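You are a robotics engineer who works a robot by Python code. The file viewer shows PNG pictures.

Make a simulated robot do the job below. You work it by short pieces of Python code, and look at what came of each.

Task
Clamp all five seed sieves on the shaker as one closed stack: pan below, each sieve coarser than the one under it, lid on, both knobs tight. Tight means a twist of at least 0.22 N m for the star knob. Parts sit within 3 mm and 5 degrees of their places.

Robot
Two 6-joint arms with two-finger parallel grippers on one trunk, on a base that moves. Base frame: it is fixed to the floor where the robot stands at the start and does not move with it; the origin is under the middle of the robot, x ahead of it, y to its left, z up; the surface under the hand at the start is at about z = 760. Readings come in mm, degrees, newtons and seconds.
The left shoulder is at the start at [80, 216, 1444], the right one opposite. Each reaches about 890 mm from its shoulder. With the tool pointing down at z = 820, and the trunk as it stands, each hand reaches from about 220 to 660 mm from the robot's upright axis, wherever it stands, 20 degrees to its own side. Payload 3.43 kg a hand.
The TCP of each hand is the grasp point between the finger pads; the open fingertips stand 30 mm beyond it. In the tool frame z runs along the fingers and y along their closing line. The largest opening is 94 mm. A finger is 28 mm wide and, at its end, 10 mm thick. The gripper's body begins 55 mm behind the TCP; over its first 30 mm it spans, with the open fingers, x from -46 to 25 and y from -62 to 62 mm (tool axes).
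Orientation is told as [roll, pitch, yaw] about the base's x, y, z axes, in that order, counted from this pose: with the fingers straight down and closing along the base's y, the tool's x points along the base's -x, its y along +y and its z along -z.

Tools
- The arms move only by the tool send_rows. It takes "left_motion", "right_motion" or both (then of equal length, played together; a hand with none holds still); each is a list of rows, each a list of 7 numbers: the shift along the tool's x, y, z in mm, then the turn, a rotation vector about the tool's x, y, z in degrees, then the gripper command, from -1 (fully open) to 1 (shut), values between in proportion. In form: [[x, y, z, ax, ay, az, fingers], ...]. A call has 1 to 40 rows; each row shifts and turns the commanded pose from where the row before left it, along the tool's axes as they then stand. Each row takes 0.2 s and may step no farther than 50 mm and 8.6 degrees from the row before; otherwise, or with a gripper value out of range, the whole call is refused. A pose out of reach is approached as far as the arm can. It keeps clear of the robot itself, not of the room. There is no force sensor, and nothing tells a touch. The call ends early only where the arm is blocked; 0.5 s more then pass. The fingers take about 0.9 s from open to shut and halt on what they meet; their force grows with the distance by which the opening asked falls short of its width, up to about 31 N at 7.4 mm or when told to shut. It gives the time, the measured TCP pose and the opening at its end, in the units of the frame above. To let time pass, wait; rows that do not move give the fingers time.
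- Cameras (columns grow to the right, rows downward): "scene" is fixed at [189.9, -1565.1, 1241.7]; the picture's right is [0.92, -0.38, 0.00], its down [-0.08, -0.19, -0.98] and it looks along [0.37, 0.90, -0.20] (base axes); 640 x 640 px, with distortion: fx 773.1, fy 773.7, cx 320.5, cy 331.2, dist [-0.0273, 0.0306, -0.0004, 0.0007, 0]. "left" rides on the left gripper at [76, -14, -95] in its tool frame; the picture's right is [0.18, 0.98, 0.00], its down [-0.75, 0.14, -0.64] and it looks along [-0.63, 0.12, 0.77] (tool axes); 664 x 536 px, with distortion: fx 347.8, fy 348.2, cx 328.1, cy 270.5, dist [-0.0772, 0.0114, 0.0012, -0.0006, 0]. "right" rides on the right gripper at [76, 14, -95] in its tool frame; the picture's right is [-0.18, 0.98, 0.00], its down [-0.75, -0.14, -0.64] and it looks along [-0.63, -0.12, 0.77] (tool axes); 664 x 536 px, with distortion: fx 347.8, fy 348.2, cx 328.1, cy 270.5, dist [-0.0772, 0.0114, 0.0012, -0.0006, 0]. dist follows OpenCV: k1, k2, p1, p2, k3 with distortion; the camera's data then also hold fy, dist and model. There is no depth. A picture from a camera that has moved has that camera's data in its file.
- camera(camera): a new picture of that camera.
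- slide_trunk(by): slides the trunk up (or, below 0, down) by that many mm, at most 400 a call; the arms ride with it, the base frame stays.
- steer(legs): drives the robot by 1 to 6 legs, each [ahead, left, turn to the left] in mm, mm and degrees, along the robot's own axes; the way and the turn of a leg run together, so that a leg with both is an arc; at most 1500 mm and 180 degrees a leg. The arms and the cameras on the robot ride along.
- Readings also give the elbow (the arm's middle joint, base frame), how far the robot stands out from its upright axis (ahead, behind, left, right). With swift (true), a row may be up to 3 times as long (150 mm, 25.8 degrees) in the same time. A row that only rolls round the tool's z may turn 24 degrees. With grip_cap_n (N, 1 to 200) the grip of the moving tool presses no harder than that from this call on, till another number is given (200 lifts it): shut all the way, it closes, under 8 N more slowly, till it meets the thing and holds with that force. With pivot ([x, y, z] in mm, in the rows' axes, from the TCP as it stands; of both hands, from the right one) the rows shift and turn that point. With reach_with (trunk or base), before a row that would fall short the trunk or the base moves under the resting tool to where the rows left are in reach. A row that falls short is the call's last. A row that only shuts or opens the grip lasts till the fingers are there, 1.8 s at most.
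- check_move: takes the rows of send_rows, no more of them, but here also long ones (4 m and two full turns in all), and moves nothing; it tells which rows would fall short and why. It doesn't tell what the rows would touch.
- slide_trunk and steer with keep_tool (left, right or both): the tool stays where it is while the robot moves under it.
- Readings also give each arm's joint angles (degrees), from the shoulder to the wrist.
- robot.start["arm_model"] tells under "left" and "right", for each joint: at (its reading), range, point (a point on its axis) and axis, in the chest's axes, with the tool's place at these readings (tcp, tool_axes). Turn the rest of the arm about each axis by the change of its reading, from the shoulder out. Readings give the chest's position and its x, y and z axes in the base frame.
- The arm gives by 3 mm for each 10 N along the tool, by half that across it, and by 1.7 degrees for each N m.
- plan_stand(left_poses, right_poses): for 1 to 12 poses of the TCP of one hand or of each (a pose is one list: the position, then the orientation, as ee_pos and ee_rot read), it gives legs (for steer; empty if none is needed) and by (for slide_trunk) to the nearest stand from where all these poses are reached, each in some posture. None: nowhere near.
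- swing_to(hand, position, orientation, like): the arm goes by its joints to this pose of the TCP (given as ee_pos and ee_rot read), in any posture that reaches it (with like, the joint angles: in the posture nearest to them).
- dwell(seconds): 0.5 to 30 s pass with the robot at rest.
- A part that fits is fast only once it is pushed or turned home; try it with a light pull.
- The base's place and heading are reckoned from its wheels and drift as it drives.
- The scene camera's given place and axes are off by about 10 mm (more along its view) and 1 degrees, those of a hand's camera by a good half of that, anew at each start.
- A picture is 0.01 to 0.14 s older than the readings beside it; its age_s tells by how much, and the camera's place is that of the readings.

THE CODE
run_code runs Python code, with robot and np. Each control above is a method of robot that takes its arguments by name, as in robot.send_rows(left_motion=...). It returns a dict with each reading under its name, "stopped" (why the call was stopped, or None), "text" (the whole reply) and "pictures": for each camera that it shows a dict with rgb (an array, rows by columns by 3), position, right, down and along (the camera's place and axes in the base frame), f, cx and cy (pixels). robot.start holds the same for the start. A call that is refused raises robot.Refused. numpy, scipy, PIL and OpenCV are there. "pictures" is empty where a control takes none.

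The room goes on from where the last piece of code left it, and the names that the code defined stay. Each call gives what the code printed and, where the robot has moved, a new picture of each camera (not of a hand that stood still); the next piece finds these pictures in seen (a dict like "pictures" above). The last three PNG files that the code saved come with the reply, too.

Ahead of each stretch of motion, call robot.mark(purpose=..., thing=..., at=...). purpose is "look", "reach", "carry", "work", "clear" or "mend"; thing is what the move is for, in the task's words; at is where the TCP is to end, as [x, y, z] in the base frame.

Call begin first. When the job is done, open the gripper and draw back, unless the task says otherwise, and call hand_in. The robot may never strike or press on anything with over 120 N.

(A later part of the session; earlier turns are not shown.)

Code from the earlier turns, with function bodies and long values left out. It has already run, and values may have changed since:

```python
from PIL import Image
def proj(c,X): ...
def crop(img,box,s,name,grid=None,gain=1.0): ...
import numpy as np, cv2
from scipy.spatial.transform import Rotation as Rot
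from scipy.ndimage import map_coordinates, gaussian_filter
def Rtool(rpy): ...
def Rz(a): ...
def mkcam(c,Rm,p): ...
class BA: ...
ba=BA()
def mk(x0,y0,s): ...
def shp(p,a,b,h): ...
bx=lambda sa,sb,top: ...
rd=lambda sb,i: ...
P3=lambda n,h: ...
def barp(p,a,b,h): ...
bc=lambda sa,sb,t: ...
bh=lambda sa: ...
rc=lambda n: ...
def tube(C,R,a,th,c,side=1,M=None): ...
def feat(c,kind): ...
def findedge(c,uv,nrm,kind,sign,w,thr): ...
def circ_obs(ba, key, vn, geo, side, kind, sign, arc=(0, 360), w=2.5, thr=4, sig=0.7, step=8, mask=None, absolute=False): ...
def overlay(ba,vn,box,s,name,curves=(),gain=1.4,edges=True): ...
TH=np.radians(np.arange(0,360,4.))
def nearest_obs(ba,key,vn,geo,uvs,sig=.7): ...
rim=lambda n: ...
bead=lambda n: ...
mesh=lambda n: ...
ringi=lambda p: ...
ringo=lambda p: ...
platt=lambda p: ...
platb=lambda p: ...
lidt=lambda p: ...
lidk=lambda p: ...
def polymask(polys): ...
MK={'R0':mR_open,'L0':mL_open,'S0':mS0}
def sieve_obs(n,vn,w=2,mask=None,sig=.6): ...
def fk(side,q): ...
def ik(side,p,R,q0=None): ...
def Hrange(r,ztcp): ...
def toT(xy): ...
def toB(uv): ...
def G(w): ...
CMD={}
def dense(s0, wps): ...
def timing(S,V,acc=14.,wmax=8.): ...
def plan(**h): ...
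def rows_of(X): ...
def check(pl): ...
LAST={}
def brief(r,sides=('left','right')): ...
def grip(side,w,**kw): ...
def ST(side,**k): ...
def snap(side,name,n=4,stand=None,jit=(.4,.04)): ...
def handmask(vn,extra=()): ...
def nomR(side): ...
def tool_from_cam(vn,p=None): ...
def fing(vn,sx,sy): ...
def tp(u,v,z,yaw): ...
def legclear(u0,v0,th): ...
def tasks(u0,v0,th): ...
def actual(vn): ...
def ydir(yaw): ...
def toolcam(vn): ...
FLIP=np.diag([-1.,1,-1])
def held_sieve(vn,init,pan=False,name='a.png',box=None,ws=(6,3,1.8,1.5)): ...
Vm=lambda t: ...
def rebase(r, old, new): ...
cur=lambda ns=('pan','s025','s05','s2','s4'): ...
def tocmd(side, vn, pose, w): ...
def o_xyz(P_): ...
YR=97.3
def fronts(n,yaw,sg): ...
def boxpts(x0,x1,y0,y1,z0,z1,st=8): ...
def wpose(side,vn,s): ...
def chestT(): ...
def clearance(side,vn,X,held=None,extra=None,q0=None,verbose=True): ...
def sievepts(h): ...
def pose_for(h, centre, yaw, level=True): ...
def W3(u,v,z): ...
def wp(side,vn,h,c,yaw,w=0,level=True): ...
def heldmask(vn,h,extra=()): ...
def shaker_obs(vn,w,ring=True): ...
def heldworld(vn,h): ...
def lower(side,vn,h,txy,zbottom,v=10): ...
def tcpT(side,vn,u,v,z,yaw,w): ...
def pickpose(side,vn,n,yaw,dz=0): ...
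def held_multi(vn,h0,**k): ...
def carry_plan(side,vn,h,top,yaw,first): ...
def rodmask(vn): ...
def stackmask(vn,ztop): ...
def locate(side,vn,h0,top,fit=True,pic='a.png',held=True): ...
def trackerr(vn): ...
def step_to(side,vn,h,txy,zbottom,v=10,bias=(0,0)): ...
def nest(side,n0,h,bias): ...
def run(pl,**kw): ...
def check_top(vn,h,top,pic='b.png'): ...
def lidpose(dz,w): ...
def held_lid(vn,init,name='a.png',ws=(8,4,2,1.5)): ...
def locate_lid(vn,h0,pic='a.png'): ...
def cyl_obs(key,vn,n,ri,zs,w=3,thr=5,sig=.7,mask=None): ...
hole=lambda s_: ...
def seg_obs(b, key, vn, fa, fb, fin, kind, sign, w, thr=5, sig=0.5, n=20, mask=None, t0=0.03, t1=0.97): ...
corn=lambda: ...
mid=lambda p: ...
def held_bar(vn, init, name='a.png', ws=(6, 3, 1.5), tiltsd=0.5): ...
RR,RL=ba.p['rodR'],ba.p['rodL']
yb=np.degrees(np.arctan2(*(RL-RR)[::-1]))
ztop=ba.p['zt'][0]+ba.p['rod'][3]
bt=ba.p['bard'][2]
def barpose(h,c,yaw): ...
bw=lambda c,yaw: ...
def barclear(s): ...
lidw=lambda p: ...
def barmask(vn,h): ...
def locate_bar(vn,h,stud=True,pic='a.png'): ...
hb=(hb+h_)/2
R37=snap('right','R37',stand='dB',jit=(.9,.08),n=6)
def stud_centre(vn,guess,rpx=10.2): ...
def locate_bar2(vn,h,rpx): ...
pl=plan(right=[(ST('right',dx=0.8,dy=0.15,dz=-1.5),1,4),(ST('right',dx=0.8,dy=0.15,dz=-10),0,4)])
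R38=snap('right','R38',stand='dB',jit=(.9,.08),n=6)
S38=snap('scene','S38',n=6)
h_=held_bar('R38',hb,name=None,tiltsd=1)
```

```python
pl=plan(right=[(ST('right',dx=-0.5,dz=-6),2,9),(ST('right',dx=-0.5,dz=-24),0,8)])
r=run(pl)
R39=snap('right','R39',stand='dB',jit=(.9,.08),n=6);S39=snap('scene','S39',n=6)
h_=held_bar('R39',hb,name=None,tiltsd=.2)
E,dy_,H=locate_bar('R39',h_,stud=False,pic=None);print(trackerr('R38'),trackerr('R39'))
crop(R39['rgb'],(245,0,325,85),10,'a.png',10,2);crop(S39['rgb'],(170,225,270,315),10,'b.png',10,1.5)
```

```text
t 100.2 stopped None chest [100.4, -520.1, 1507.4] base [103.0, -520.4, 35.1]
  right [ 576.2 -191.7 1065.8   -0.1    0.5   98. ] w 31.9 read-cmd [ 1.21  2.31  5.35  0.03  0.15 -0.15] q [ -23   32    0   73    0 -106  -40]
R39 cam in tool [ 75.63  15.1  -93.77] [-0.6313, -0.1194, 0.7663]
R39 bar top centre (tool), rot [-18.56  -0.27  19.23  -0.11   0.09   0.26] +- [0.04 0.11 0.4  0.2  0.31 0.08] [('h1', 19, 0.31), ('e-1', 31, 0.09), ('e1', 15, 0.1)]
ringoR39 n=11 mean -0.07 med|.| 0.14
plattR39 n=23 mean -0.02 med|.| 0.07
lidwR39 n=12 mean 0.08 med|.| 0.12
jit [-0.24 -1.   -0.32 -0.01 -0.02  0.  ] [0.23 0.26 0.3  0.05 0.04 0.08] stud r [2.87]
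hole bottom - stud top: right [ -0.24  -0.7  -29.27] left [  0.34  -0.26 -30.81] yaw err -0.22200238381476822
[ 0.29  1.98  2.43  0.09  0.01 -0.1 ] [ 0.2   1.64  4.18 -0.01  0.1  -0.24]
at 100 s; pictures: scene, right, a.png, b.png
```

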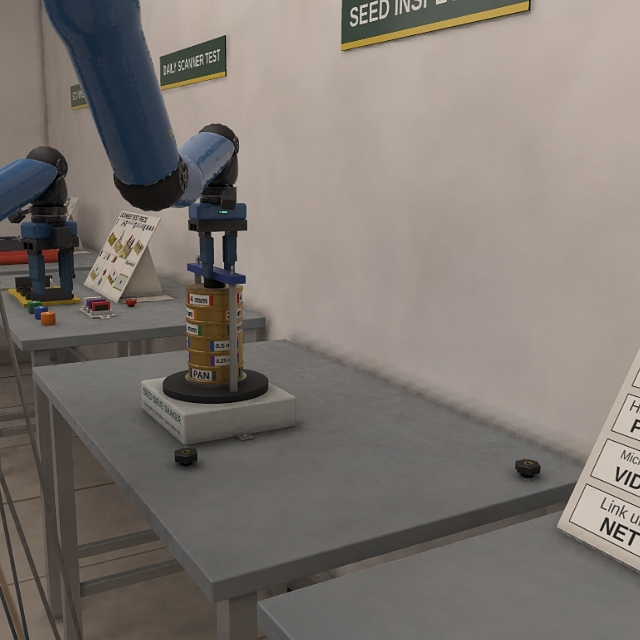

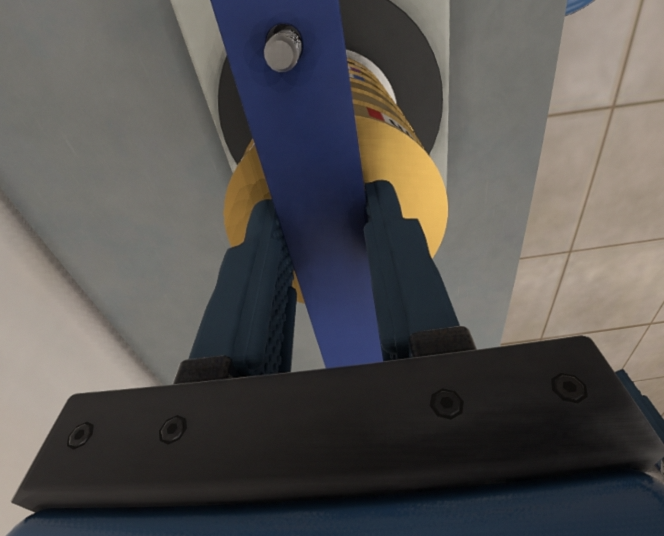

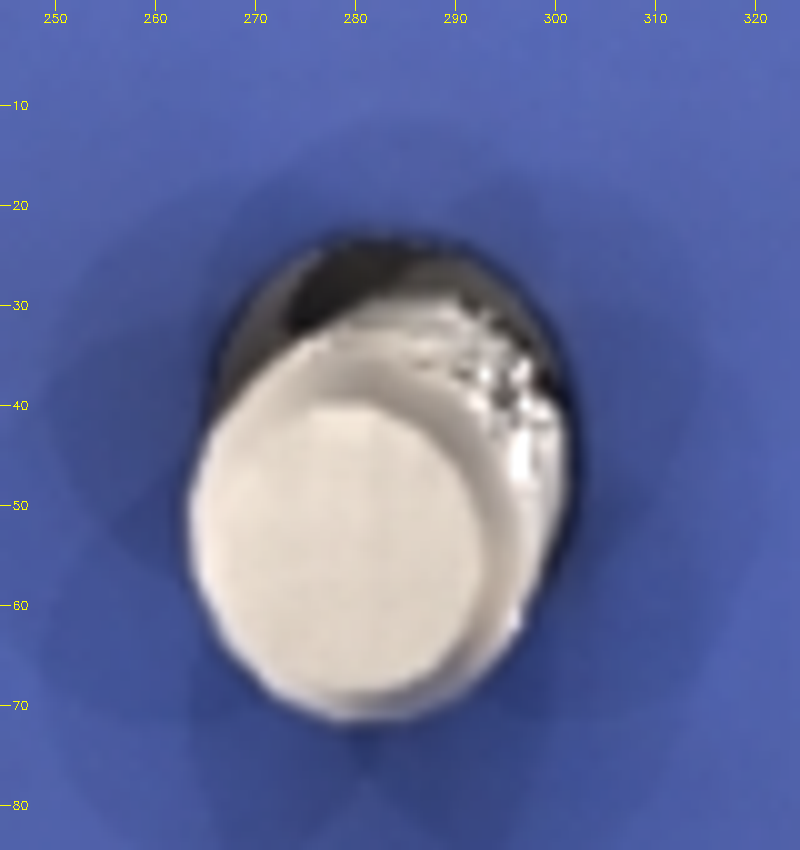

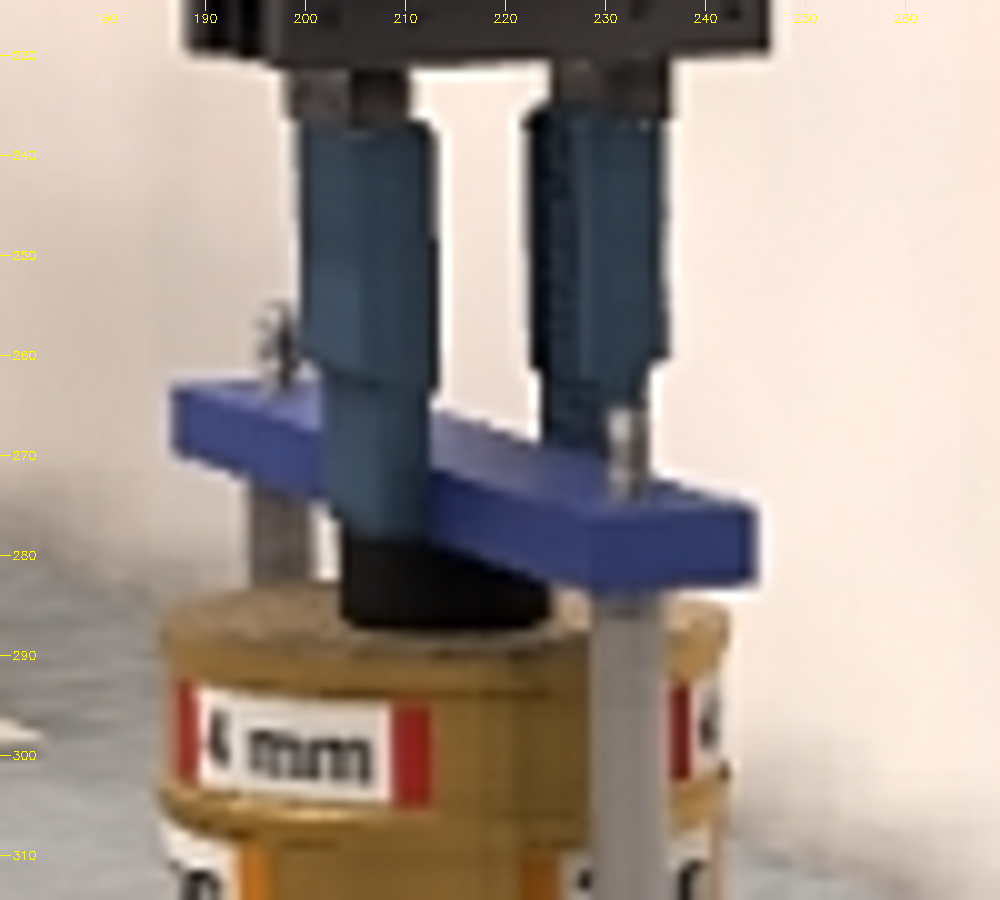

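```python
robot.mark(purpose='clear',thing='clamp bar',at=[float(x) for x in ST('right',dz=25)[:3]])
r=grip('right',50)
R40=snap('right','R40',stand='dB',jit=(.9,.08),n=6);S40=snap('scene','S40',n=6)
hbr=held_bar('R40',h_-[0,0,2,0,0,0],name=None,tiltsd=.2)
E,dy_,H=locate_bar('R40',hbr,stud=False,pic='a.png');print(trackerr('R40'))
# rectified top views of knob 1
def rect(vn,C,z,half=28,s=14,c=None):
    c=c or ba.cam(vn);g=np.arange(-half,half,1/s);X,Y=np.meshgrid(g,-g);uv=proj(c,np.c_[X.ravel()+C[0],Y.ravel()+C[1],0*X.ravel()+z])
    im=c['rgb'].astype(np.float32);out=cv2.remap(im,uv[:,0].reshape(X.shape).astype(np.float32),uv[:,1].reshape(X.shape).astype(np.float32),cv2.INTER_CUBIC)
    out=np.clip(out*2,0,255).astype(np.uint8).copy();m=int(half*s)
    for r_ in(4,6,16,20): cv2.circle(out,(m,m),int(r_*s),(0,255,255),1,cv2.LINE_AA)
    for a_ in range(0,360,30): cv2.putText(out,str(a_),(int(m+24*s*np.cos(np.radians(a_)))-12,int(m-24*s*np.sin(np.radians(a_)))+4),0,.5,(255,0,0),1)
    return out
zk=ba.p['zt'][0]+ba.p['kh'][0];print(ba.p['k1'],ba.p['kh'])
Image.fromarray(np.hstack([rect('R1',ba.p['k1'],zk,s=11),rect('R8',ba.p['k1'],zk,s=11)])).save('b.png')
```

```text
t 100.9 stopped None chest [101.5, -519.0, 1507.8] base [103.0, -520.4, 35.1]
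  right [ 575.7 -193.6 1062.6    0.4    0.4   98. ] w 49.5 read-cmd [ 0.71  0.41  2.15  0.53  0.05 -0.15] q [ -23   32    0   73    0 -106  -40]
R40 cam in tool [ 74.83  13.91 -93.69] [-0.633, -0.1188, 0.765]
R40 bar top centre (tool), rot [-19.32  -0.22  16.53  -0.08   0.14   0.22] +- [0.03 0.03 0.17 0.2  0.16 0.03] [('h1', 19, 0.34), ('e-1', 47, 0.1), ('e1', 42, 0.1)]
ringoR40 n=11 mean -0.05 med|.| 0.11
plattR40 n=23 mean 0.00 med|.| 0.13
lidwR40 n=7 mean 0.10 med|.| 0.21
jit [-0.5  -1.03  0.25 -0.03 -0.02  0.01] [0.31 0.31 0.31 0.06 0.05 0.08] stud r [2.87]
hole bottom - stud top: right [ -0.15  -0.68 -29.29] left [ -0.21  -0.32 -30.47] yaw err 0.005979604890924861
[ 0.4   0.81  1.58  0.38 -0.07 -0.06]
[ 469.64 -391.23] [20.97]
at 101 s; pictures: scene, right, a.png, b.png
```

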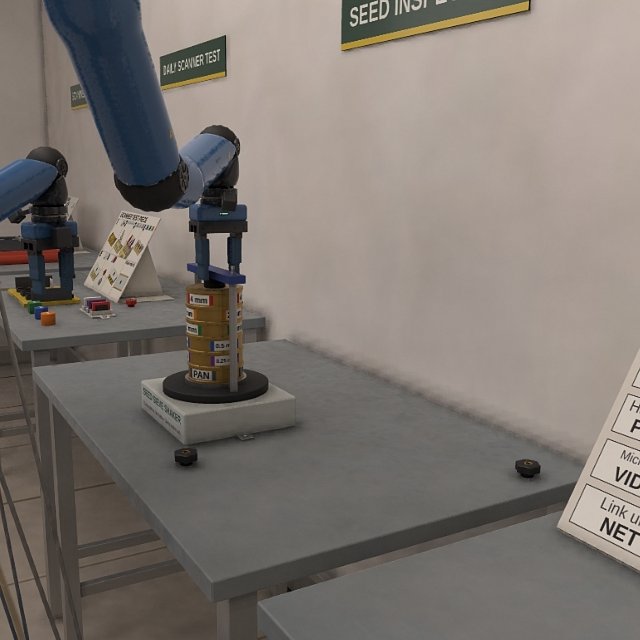

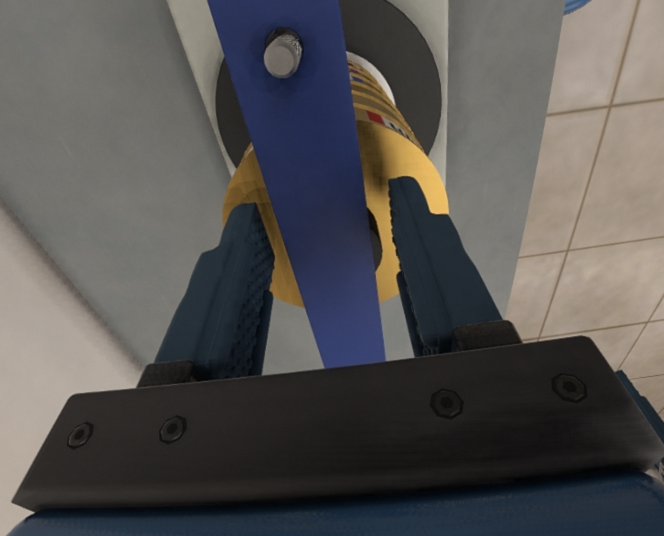

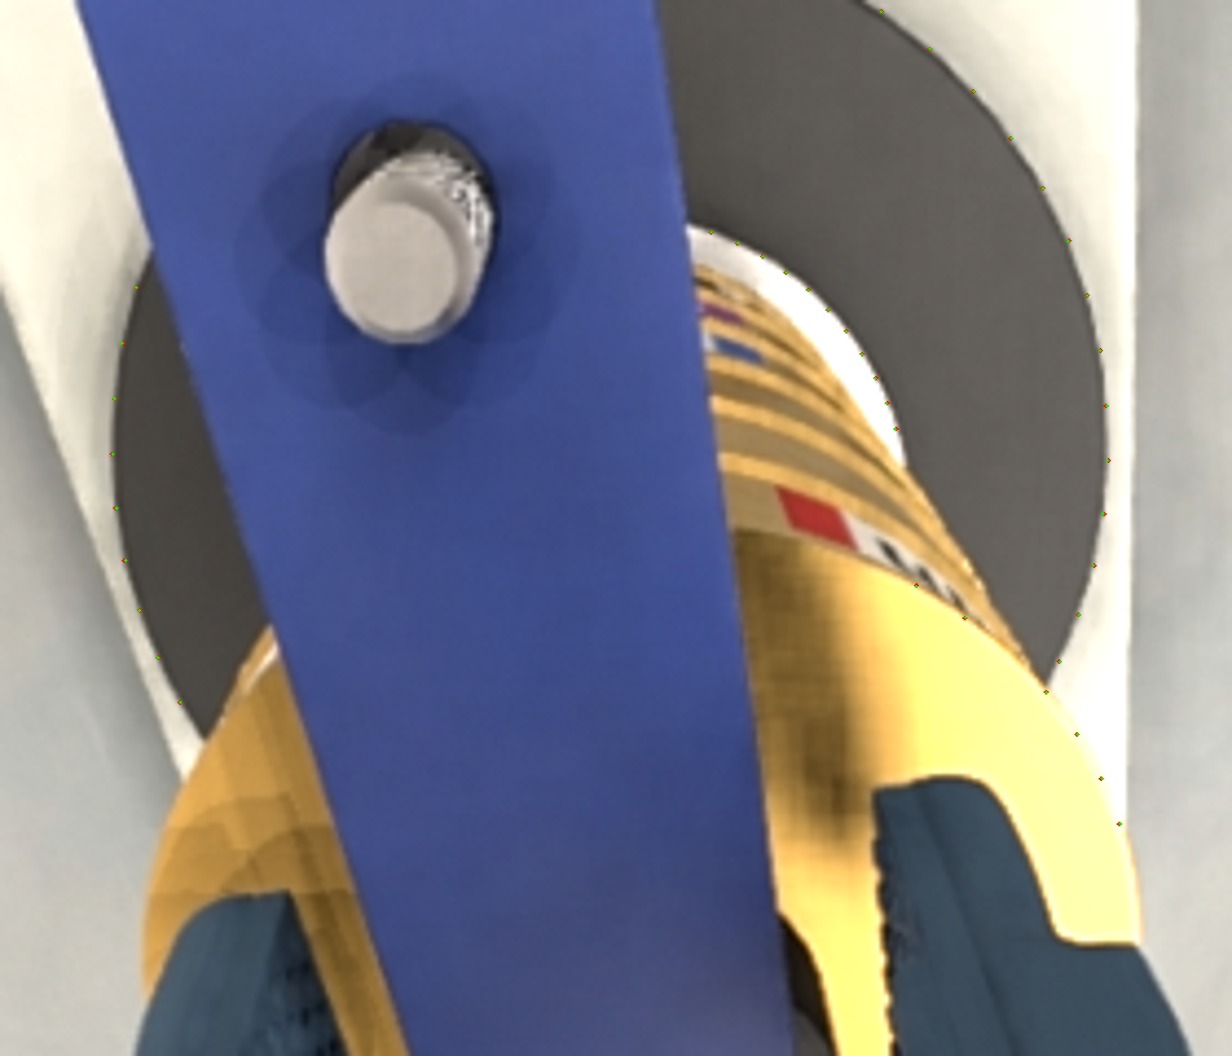

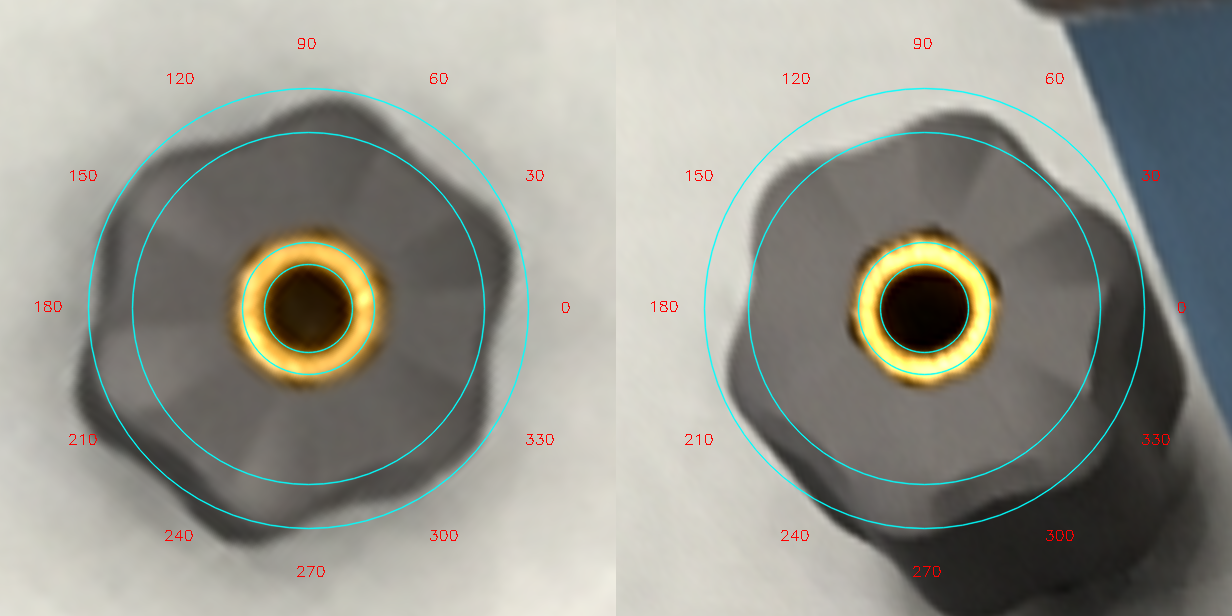

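```python
def armcaps(side,s,q):
    cp,cR_=chestT();q,e=ik(side,cR_.T@(s[:3]-cp),cR_.T@Rtool(s[3:6]),q);pts=fk(side,q)[2]@cR_.T+cp;R_=Rtool(s[3:6]);L=lambda a,b,r_:[(a+t*(b-a),r_) for t in np.linspace(0,1,10)]
    return q,L(pts[1],pts[3],62)+L(pts[3],pts[5],54)+L(pts[5],s[:3]+R_@[0,0,-110],45)+L(s[:3]+R_@[0,0,-80],s[:3]+R_@[0,0,-60],78)+L(s[:3]+R_@[0,0,-60],s[:3]+R_@[0,0,20],45)+L(s[:3]+R_@[40,0,-115],s[:3]+R_@[82,0,-103],38)
def armgap(pl):
    q={k:np.array(LAST[k+'_joint angles']) for k in CMD};n=len(next(iter(pl.values())));out=[]
    for i in range(n):
        C={}
        for k in CMD: q[k],C[k]=armcaps(k,pl[k][i] if k in pl else CMD[k],q[k])
        out.append(int(min(np.linalg.norm(a-b)-ra-rb for a,ra in C['left'] for b,rb in C['right'])))
    print('arm gap',out)
def pad(X,n,front=0): return np.array([X[0]]*front+list(X)+[X[-1]]*(n-len(X)-front))
zt=ba.p['zt'][0];zt_=actual('R40')[2]
L19=snap('left','L19',stand='dB',jit=(.9,.08))
k1p=lambda dz,yaw=80:tocmd('left','L16',np.r_[ba.p['k1'],zt+35+dz,0,0,yaw],58)+[0,0,1.5,0,0,0,0]
pr=plan(right=[(ST('right',dz=28),12,25),(tcpT('right','R40',640,-290,zt_+28,YR-8,54),45,42),(tcpT('right','R40',730,-600,1000,40,58),0,48)])['right']
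pL=plan(left=[(tcpT('left','L16',335,-230,965,0,56),70,45),(tcpT('left','L16',385,-410,885,66,58),35,45),(k1p(50),18,35),(k1p(26),0,22)])['left']
n=max(len(pr),len(pL));pl=dict(right=pad(pr,n),left=pad(pL,n))
check(pl);clearance('right','R40',pl['right']);clearance('left','L16',pl['left']);armgap(pl);print(pl['left'].round(0)[:,[0,1,2,5]].tolist())
```

```text
L19 cam in tool [ 76.49 -13.76 -94.68] [-0.6304, 0.1174, 0.7673]
rows {'right': 21, 'left': 21} every row is in reach
rod clearance {'body': 61, 'cam': 76, 'fing': 36, 'fore': 141} q min [ -23.   29.    0.   65.   -0. -109.  -40.    0.] max [ 18.  39.   0.  76.  -0. -95. -23.   0.]
rod clearance {'body': 100, 'cam': 178, 'fing': 135, 'fore': 118} q min [ -47.   -3.    0.   51.   -0. -111. -107.    0.] max [ 13.  18.   0. 107.   0. -69.  92.   0.]
arm gap [174, 172, 169, 186, 211, 234, 250, 267, 277, 278, 273, 264, 251, 233, 214, 195, 177, 161, 148, 144, 153, 156]
[[298.0, -12.0, 1023.0, -59.0], [300.0, -16.0, 1022.0, -58.0], [303.0, -26.0, 1018.0, -54.0], [309.0, -44.0, 1012.0, -48.0], [317.0, -66.0, 1005.0, -40.0], [325.0, -88.0, 997.0, -32.0], [332.0, -111.0, 989.0, -24.0], [340.0, -133.0, 982.0, -16.0], [348.0, -155.0, 974.0, -8.0], [356.0, -177.0, 965.0, -0.0], [364.0, -198.0, 956.0, 8.0], [373.0, -219.0, 947.0, 16.0], [382.0, -240.0, 937.0, 24.0], [391.0, -261.0, 928.0, 32.0], [400.0, -282.0, 918.0, 40.0], [409.0, -303.0, 908.0, 48.0], [418.0, -323.0, 899.0, 56.0], [428.0, -344.0, 887.0, 64.0], [443.0, -364.0, 871.0, 72.0], [461.0, -381.0, 849.0, 79.0], [466.0, -385.0, 829.0, 81.0], [466.0, -385.0, 822.0, 81.0]]
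at 101 s; pictures: scene
```

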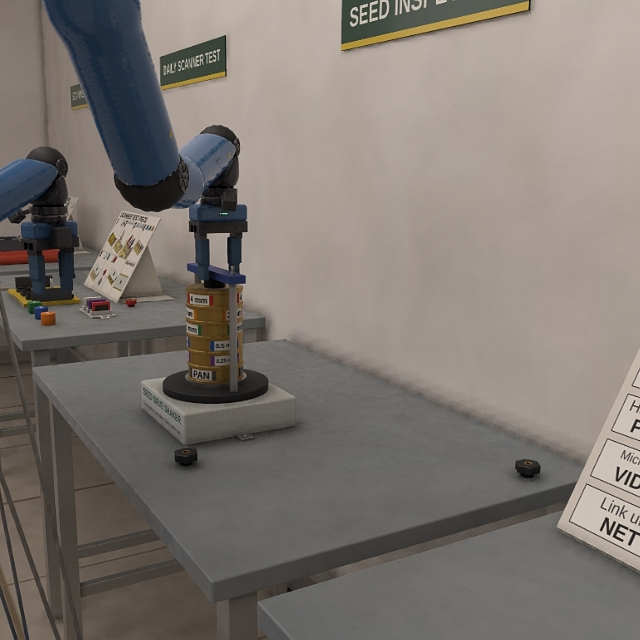

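```python
pL=plan(left=[(tcpT('left','L16',335,-230,965,0,56),70,45),(tcpT('left','L16',385,-410,885,66,58),35,45),(k1p(50),18,35),(k1p(0),0,18)])['left']
n=max(len(pr),len(pL));pl=dict(right=pad(pr,n),left=pad(pL,n))
robot.mark(purpose='reach',thing='star knob (near one)',at=[float(x) for x in pL[-1,:3]])
r=run(pl)
L20=snap('left','L20',stand='dB',jit=(.9,.08),n=6);R41=snap('right','R41',stand='dB',jit=(.9,.08),n=6)
overlay(ba,'L20',(240,140,440,320),5.5,'a.png',[tube(np.r_[ba.p['k1'],zk],r_,0,TH[::2],None) for r_ in(4.1,6.5,20)],gain=2)
```

```text
t 106.0 stopped None chest [101.6, -519.3, 1507.9] base [103.0, -520.4, 35.1]
  right [ 793.7 -492.1  997.2   -0.2    0.7   40.6] w 57.6 read-cmd [-2.5   0.94 -0.96  0.18  0.63  0.09] q [ 17  30   0  66   0 -96 -23]
  left [ 464.1 -384.2  797.1   -0.2   -0.1   80.2] w 57.4 read-cmd [-1.77  0.73  0.98 -0.14 -0.08 -0.44] q [-47  22   0  40   0 -62  92]
L20 cam in tool [ 75.98 -14.8  -93.88] [-0.6309, 0.1181, 0.7668]
R41 cam in tool [ 74.99  13.42 -95.54] [-0.6315, -0.1184, 0.7663]
at 106 s; pictures: scene, right, left, a.png
```

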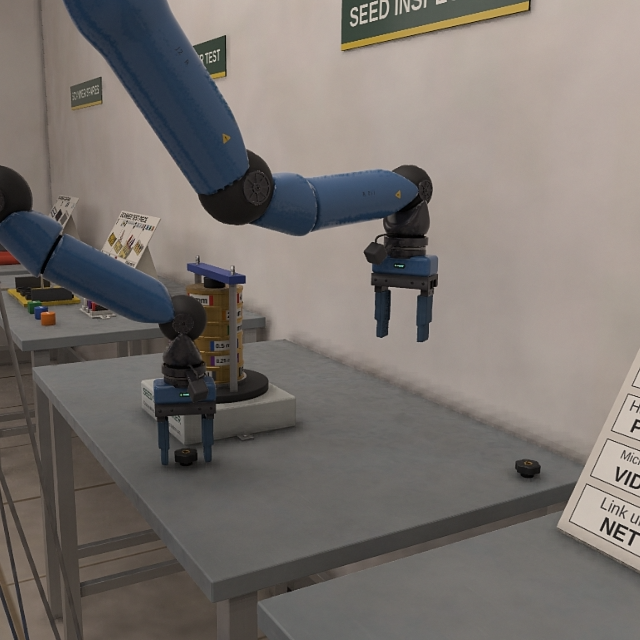

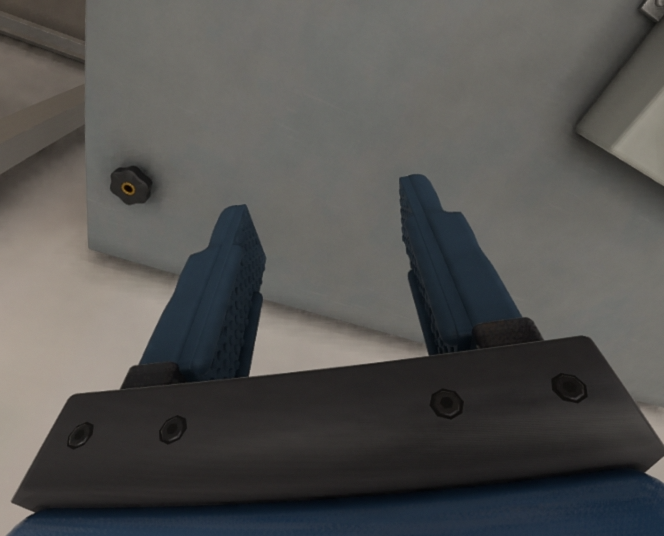

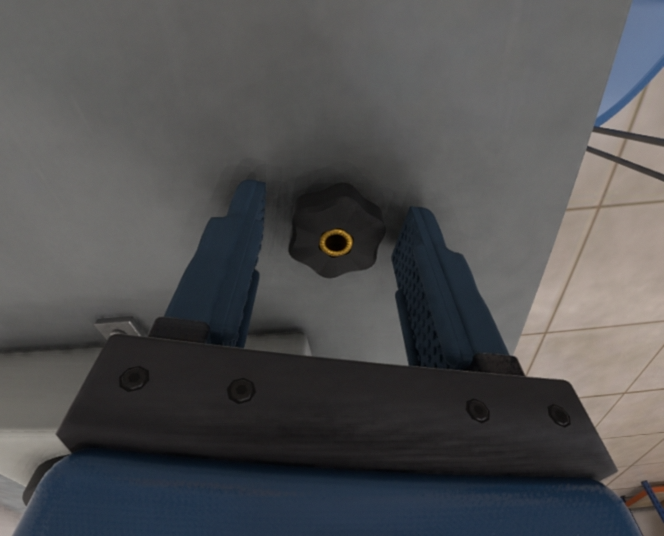

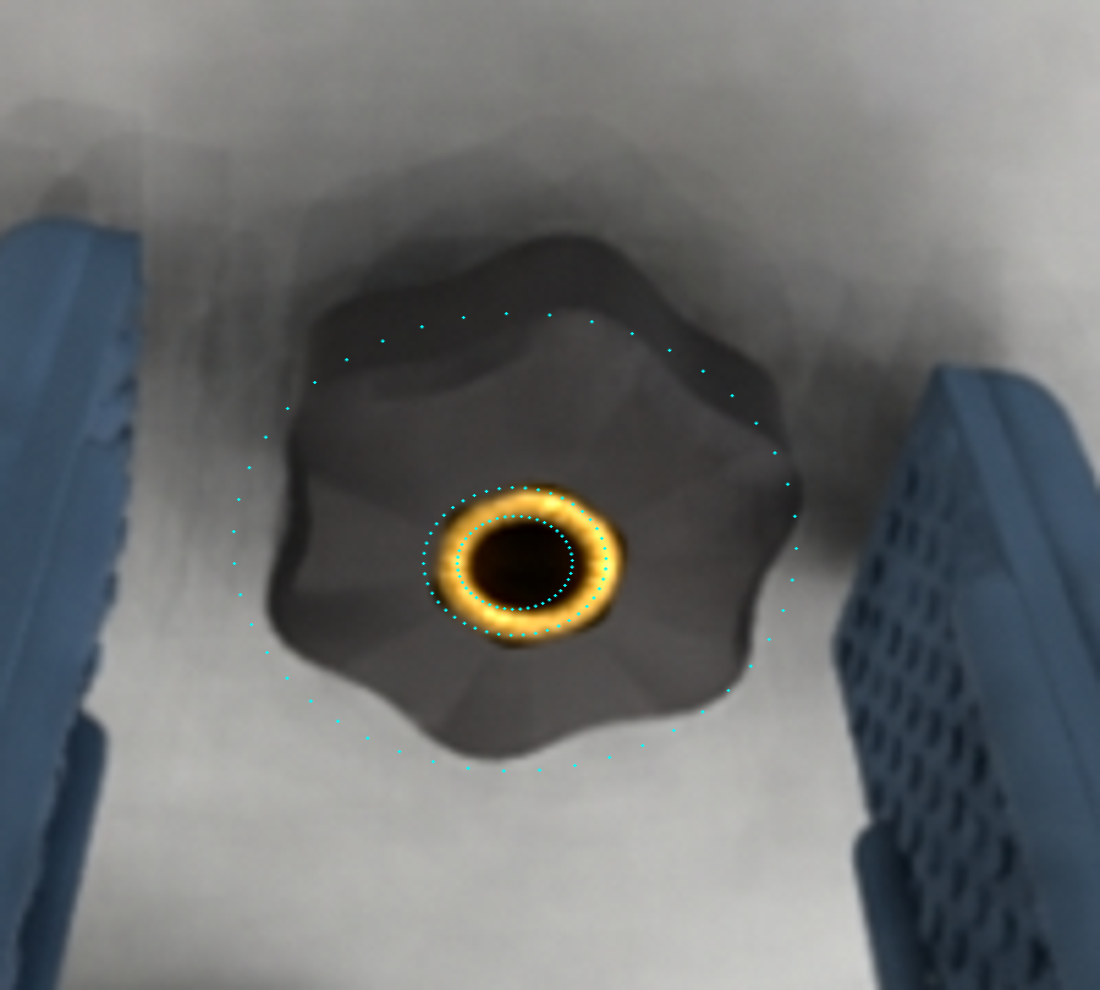

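```python
src5=r'''
def curve_obs(b,key,vn,f,ts,kind,sign,w,thr,sig,mask=None,inner=None):
    # f(p,t)->points ; normals point away from inner(p)
    c=b.cam(vn);X=f(b.p,ts);uv=proj(c,X);tt=proj(c,f(b.p,ts+1e-3))-uv;nn=np.c_[tt[:,1],-tt[:,0]];nn/=np.linalg.norm(nn,axis=1)[:,None]
    nn*=np.sign(((uv-proj(c,inner(b.p)))*nn).sum(1))[:,None]
    q,ok=findedge(b.views[vn]['c'],uv,nn,kind,sign,w,thr)
    if mask is not None: ok&=mask(q)
    b.obs.pop(key,None)
    if ok.sum()>=2:
        t2=ts[ok];b.edge(key,vn,lambda p,c:f(p,t2),q[ok],nn[ok],sig)
def knob_obs(b,pre,vn,pose,dims,w,mask=None,near=True,outline=True):
    # pose(p)->(top centre, M with z up, phase deg); dims(p)->[r0,a,dz top edge,dz bottom edge,ring in,ring out]
    def star(i):
        def f(p,t):
            C,M,ph=pose(p);d=dims(p);r=d[0]+d[1]*np.cos(6*t);a=t+np.radians(ph)
            return C+np.c_[r*np.cos(a),r*np.sin(a),0*t-d[i]]@M.T
        return f
    C,M,ph=pose(b.p);v=M.T@(C-b.cam(vn)['position']);t0=np.arctan2(v[1],v[0])-np.radians(ph)
    if outline:
        curve_obs(b,pre+'far',vn,star(2),t0+np.radians(np.arange(-52,53,4.)),'L',1,w,8,.6,mask,lambda p:pose(p)[0])
        if near: curve_obs(b,pre+'near',vn,star(3),t0+np.radians(np.arange(135,226,4.)),'L',1,w,5,.8,mask,lambda p:pose(p)[0]-pose(p)[1][:,2]*dims(p)[3])
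    circ_obs(b,pre+'ri',vn,lambda p:(pose(p)[0],dims(p)[4],0,pose(p)[1]),1,'R',1,(0,360),min(w,4),10,.5,15)
    circ_obs(b,pre+'ro',vn,lambda p:(pose(p)[0],dims(p)[5],0,pose(p)[1]),1,'G',-1,(0,360),min(w,4),10,.6,15)
'''
exec(src5)
ba.add('kd',[18.3,1.5,1.5,12.5,4.1,6.5],[1,.5,1.5,2,.5,.5]);ba.add('k1ph',20.,5)
k1pose=lambda p:(np.r_[p['k1'],p['zt'][0]+p['kh'][0]],np.eye(3),p['k1ph'][0]);kdims=lambda p:p['kd']
ba.pt('k1L20','L20',P3('k1','kh'),mk(240,140,5.5)(530,565),.5);ba.solve(free=['j_L20'])
ba.pt('k1R8','R8',P3('k1','kh'),mk(425,225,8)(503,498),.4)
MK['L20']=handmask('L20')
for w in(3,2,1.5):
    for vn in('L20','R8','R1'): knob_obs(ba,'k1'+vn,vn,k1pose,kdims,w,MK[vn],near=vn!='R1')
    ba.solve(free=['j_L20','kd','k1ph','k1','kh'])
ba.report([k for k in ba.obs if k.startswith('k1')]);ba.show(['j_L20','kd','k1ph','k1','kh'])
Rt,pt=tool_from_cam('L20');hk=Rt.T@(k1pose(ba.p)[0]-pt);print('knob top in tool',hk,actual('L20'),trackerr('L20'))
overlay(ba,'L20',(270,165,410,300),7,'a.png',gain=2);overlay(ba,'R8',(425,225,545,330),7,'b.png',gain=2)
```

```text
k1S [-0.   0.6]
k1R [-0.2 -0.1]
k1Sb [-0.2  0.5]
k1R2 [0.1 0. ]
k1R1 [-0.1  0. ]
k1R8 [-0.1  0.3]
k1R9 [-1.3 -2.7]
k1L20 [-0.1  0.3]
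k1L20far n=27 mean 0.01 med|.| 0.09
k1L20near n=10 mean -0.04 med|.| 0.08
k1L20ri n=24 mean -0.03 med|.| 0.11
k1L20ro n=24 mean 0.05 med|.| 0.11
k1R8far n=23 mean 0.02 med|.| 0.11
k1R8near n=7 mean 0.07 med|.| 0.11
k1R8ri n=24 mean -0.10 med|.| 0.11
k1R8ro n=24 mean 0.11 med|.| 0.15
k1R1far n=27 mean -0.06 med|.| 0.10
k1R1ri n=24 mean 0.22 med|.| 0.25
k1R1ro n=24 mean -0.26 med|.| 0.30
j_L20 [1.02, -0.23, -0.29, 0.0, -0.01, -0.01] +- [0.2, 0.3, 0.4, 0.1, 0.1, 0.1]
kd [18.62, 1.33, 1.26, 12.18, 4.31, 6.35] +- [0.1, 0.1, 0.2, 0.3, 0.0, 0.0]
k1ph [19.31] +- [0.5]
k1 [469.63, -391.29] +- [0.0, 0.1]
kh [20.83] +- [0.1]
knob top in tool [-0.54  0.89 16.34] [ 470.35 -391.99  796.28   -0.21   -0.12   79.73] [-0.11  0.45 -0.11 -0.15 -0.1  -0.46]
at 106 s; pictures: a.png, b.png
```

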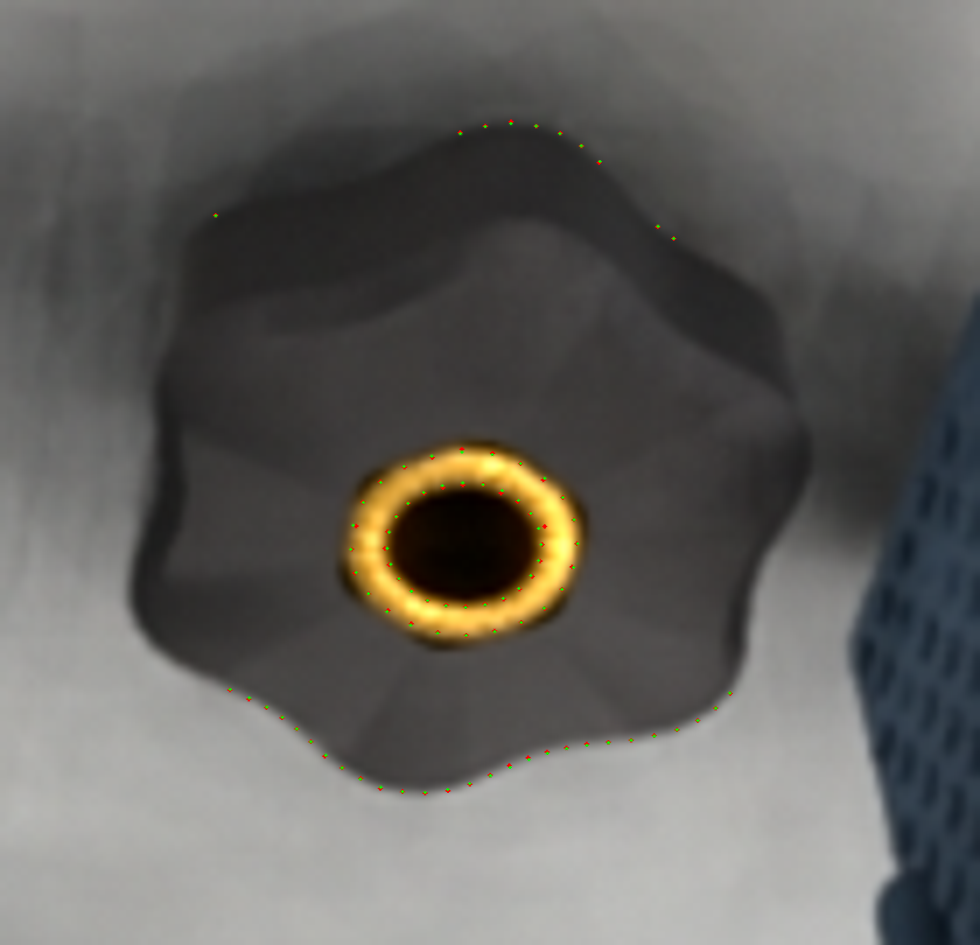

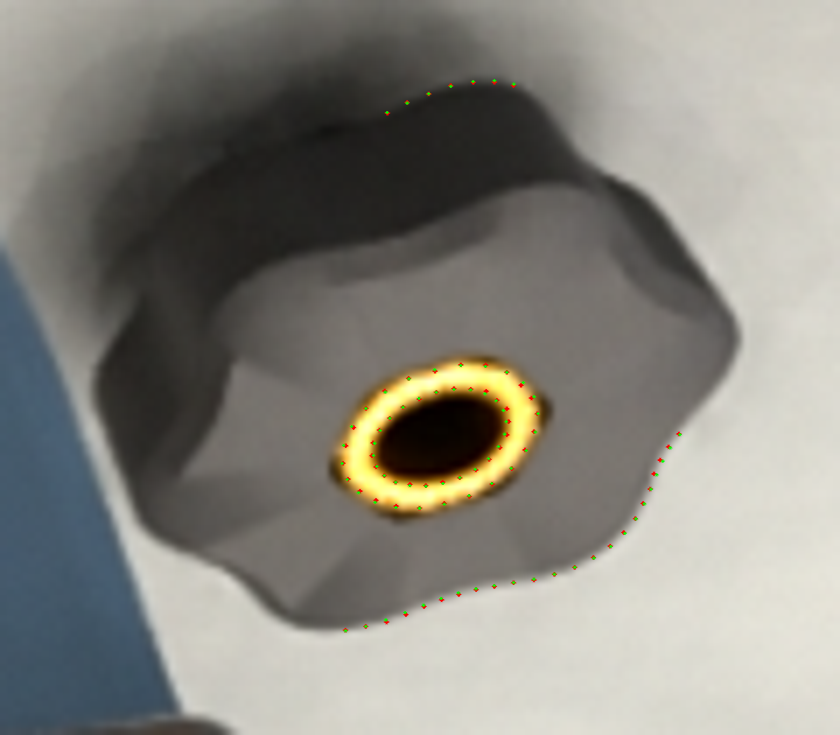

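```python
r=grip('left',0)
L21=snap('left','L21',stand='dB',jit=(.9,.08),n=6)
def held_knob(vn,init,name='a.png',zsd=.4,tsd=.4,near=True,ws=(4,2,1.5),R0_=np.eye(3)):
    # h: top centre (tool), tilt x,y about R0_, phase
    b=BA();b.add('camX',np.zeros(6));c=toolcam(vn);b.view(vn,c,'X');b.add('h',init,[5,5,zsd,tsd,tsd,20])
    pose=lambda p:(p['h'][:3],Rot.from_rotvec(np.radians([p['h'][3],p['h'][4],0])).as_matrix()@R0_@FLIP,p['h'][5]);m=handmask(vn)
    for w in ws:
        knob_obs(b,'',vn,pose,lambda p:ba.p['kd'],w,m,near);b.solve(free=['h'])
    print(vn,'knob top (tool), tilt, phase',b.p['h'],'+-',b.sd['h'],[(k,len(o[3][0]),round(float(np.median(abs(b.res1(o,b.p,{})*o[4]))),2)) for k,o in b.obs.items()])
    if name: overlay(b,vn,(260,155,410,305),6,name,gain=2)
    return b.p['h'].copy()
held_knob('L20',np.r_[hk,0,0,0],name=None,zsd=3)
hk1=held_knob('L21',[hk[0],0,hk[2],0,0,0]);print(held_knob('L21',hk1,name=None,zsd=3))
kh=ba.p['kh'][0];YK=177.
kw=lambda c,yaw:tocmd('left','L20',pose_for(hk1*[1,1,1,0,0,0],c,yaw),0)+[0,1,1,0,0,0,0]
pre=np.r_[RL+Rz(YK)[:2,:2]@[26,0],ztop+kh+7]
pl=plan(left=[(ST('left',dz=55,dyaw=3),30,32),(kw(W3(385,-300,975),118),60,45),(kw(W3(440,-175,1043),150),35,42),(kw(W3(503,-160,ztop+kh+9),171),16,32),(kw(pre,YK),0,18)])
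check(pl);clearance('left','L20',pl['left'],np.array([[20*np.cos(t),20*np.sin(t),z] for t in TH[::5] for z in(18,28)]+[[0,0,37]]));armgap(pl);print(pl['left'].round(0)[:,[0,1,2,5]].tolist())
```

```text
t 106.9 stopped None chest [101.2, -519.2, 1507.9] base [103.0, -520.4, 35.1]
  left [ 463.9 -383.9  796.7   -0.3   -0.1   80.7] w 38.8 read-cmd [-1.97  1.03  0.58 -0.24 -0.08  0.06] q [-47  22   0  40   0 -61  92]
L21 cam in tool [ 75.75 -14.04 -93.76] [-0.631, 0.1206, 0.7664]
L20 knob top (tool), tilt, phase [-0.51  0.89 16.29  0.05  0.13 -0.39] +- [0.24 0.07 0.34 0.31 0.29 0.62] [('far', 27, 0.1), ('near', 11, 0.1), ('ri', 24, 0.1), ('ro', 24, 0.1)]
L21 knob top (tool), tilt, phase [-0.47  0.22 16.03  0.05 -0.01 -0.88] +- [0.2  0.06 0.28 0.31 0.27 0.64] [('far', 25, 0.1), ('near', 7, 0.19), ('ri', 24, 0.1), ('ro', 24, 0.11)]
L21 knob top (tool), tilt, phase [-0.28  0.19 15.77  0.1   0.08 -0.85] +- [0.28 0.07 0.39 0.32 0.3  0.65] [('far', 24, 0.1), ('near', 7, 0.12), ('ri', 24, 0.15), ('ro', 24, 0.11)]
[-0.28  0.19 15.77  0.1   0.08 -0.85]
rows {'left': 16} every row is in reach
rod clearance {'body': 67, 'cam': 65, 'held': 12, 'fing': 13, 'fore': 106} q min [ -47.    4.    0.   39.   -0. -115.   92.    0.] max [-11.  33.   0. 101.   0. -61. 155.   0.]
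arm gap [168, 166, 156, 144, 153, 170, 176, 191, 215, 241, 270, 300, 305, 305, 304, 303, 303]
[[466.0, -385.0, 796.0, 81.0], [466.0, -385.0, 803.0, 81.0], [466.0, -385.0, 823.0, 82.0], [463.0, -376.0, 856.0, 86.0], [453.0, -348.0, 887.0, 93.0], [442.0, -318.0, 917.0, 100.0], [431.0, -287.0, 947.0, 108.0], [423.0, -255.0, 976.0, 115.0], [423.0, -223.0, 999.0, 123.0], [429.0, -191.0, 1018.0, 131.0], [439.0, -158.0, 1035.0, 139.0], [449.0, -127.0, 1052.0, 147.0], [465.0, -107.0, 1069.0, 155.0], [487.0, -96.0, 1088.0, 163.0], [510.0, -89.0, 1105.0, 171.0], [530.0, -90.0, 1107.0, 176.0], [536.0, -91.0, 1107.0, 178.0]]
at 107 s; pictures: scene, left, a.png
```

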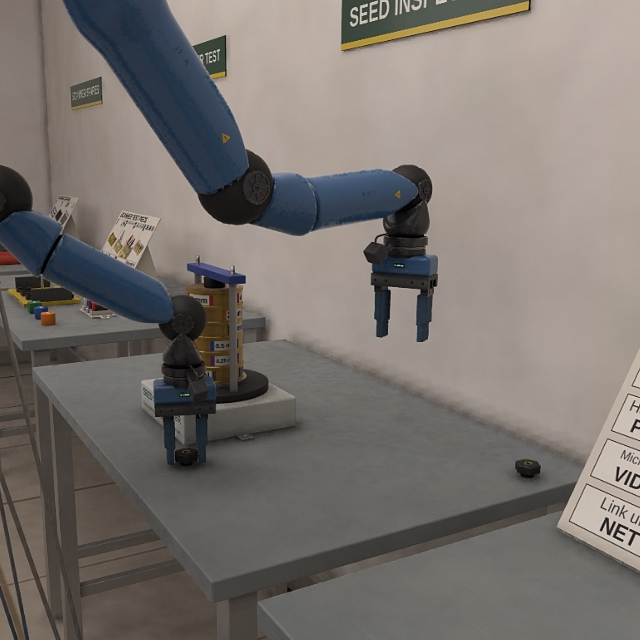

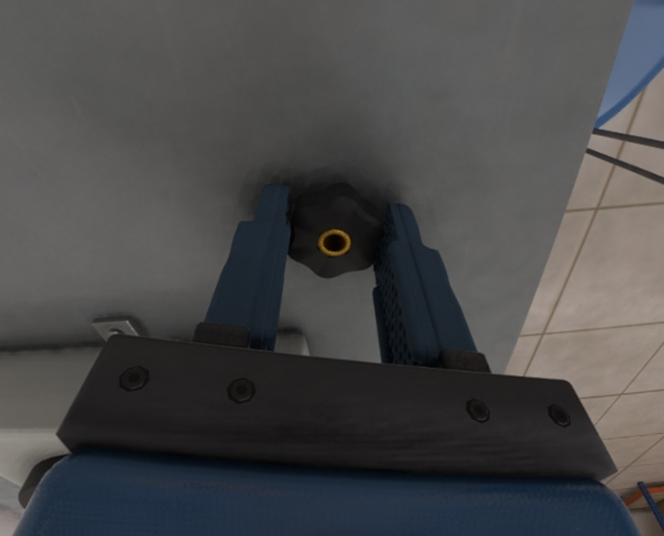

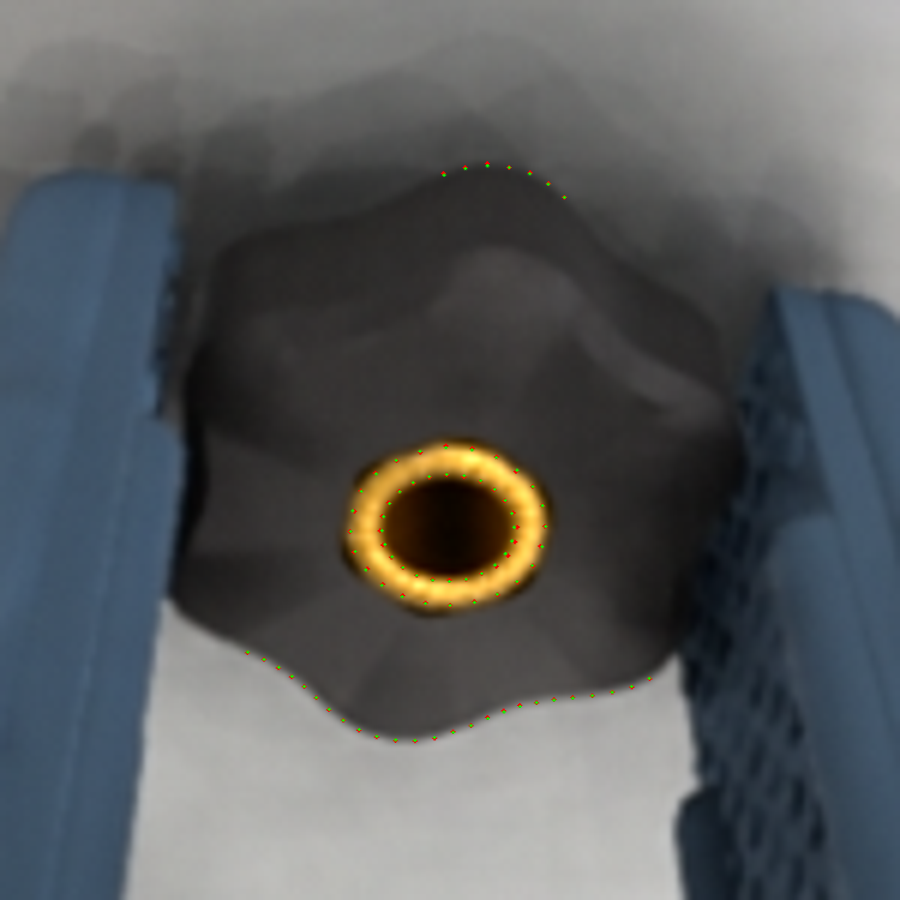

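```python
hk1=np.array([-0.45,0.2,16.0,0,0,-.8])
pl=plan(left=[(ST('left',dz=55,dyaw=3),30,32),(kw(W3(385,-300,975),118),60,45),(kw(W3(442,-175,1040),150),35,42),(kw(W3(503,-162,ztop+kh+1),171),16,32),(kw(pre,YK),0,18)])
clearance('left','L20',pl['left'],np.array([[20*np.cos(t),20*np.sin(t),z] for t in TH[::5] for z in(18,28)]+[[0,0,37]]))
robot.mark(purpose='carry',thing='star knob (near one)',at=o_xyz(np.r_[RL,1090]))
r=run(pl)
L22=snap('left','L22',stand='dB',jit=(.9,.08),n=6);S42=snap('scene','S42',n=6)
ba.add('barw',np.r_[(H[0]+H[1])[:2]/2,(H[0]+H[1])[2]/2+bt,yb],[.3,.3,.5,.15],force=True);print(ba.p['barw'])
def bwp(p,a,b,h=0): s=p['barw'];return s[:3]+Rz(s[3])@[a,b,h]
bwc=lambda sa,sb:(lambda p:bwp(p,sa*p['bard'][0],sb*p['bard'][1]))
barlines=lambda:np.concatenate([np.linspace(bwc(*a)(ba.p),bwc(*b)(ba.p),n) for a,b,n in(((1,1),(-1,1),50),((1,-1),(-1,-1),50),((1,1),(1,-1),9),((-1,1),(-1,-1),9))])
overlay(ba,'L22',(0,0,664,380),2,'a.png',[barlines(),tube(np.r_[RL,ztop],2.9,0,TH[::6],None),tube(*lidw(ba.p),TH,None),tube(*platt(ba.p),TH,None)],gain=1.7)
crop(L22['rgb'],(290,90,420,220),8,'b.png',10,1.7)
```

```text
rod clearance {'body': 64, 'cam': 64, 'held': 12, 'fing': 13, 'fore': 106} q min [ -47.    4.    0.   39.   -0. -114.   92.    0.] max [-11.  33.   0. 100.   0. -61. 155.   0.]
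t 110.7 stopped None chest [101.1, -519.1, 1507.9] base [103.0, -520.4, 35.1]
  left [ 536.3  -89.9 1108.3    0.     0.7  177.9] w 38.8 read-cmd [-0.05  1.03  1.45 -0.15  0.6  -0.01] q [ -12   33    0   80    0 -112  155]
L22 cam in tool [ 77.26 -14.9  -93.76] [-0.632, 0.1168, 0.7661]
[ 579.03 -182.61 1045.67   97.41]
at 111 s; pictures: scene, left, a.png, b.png
```

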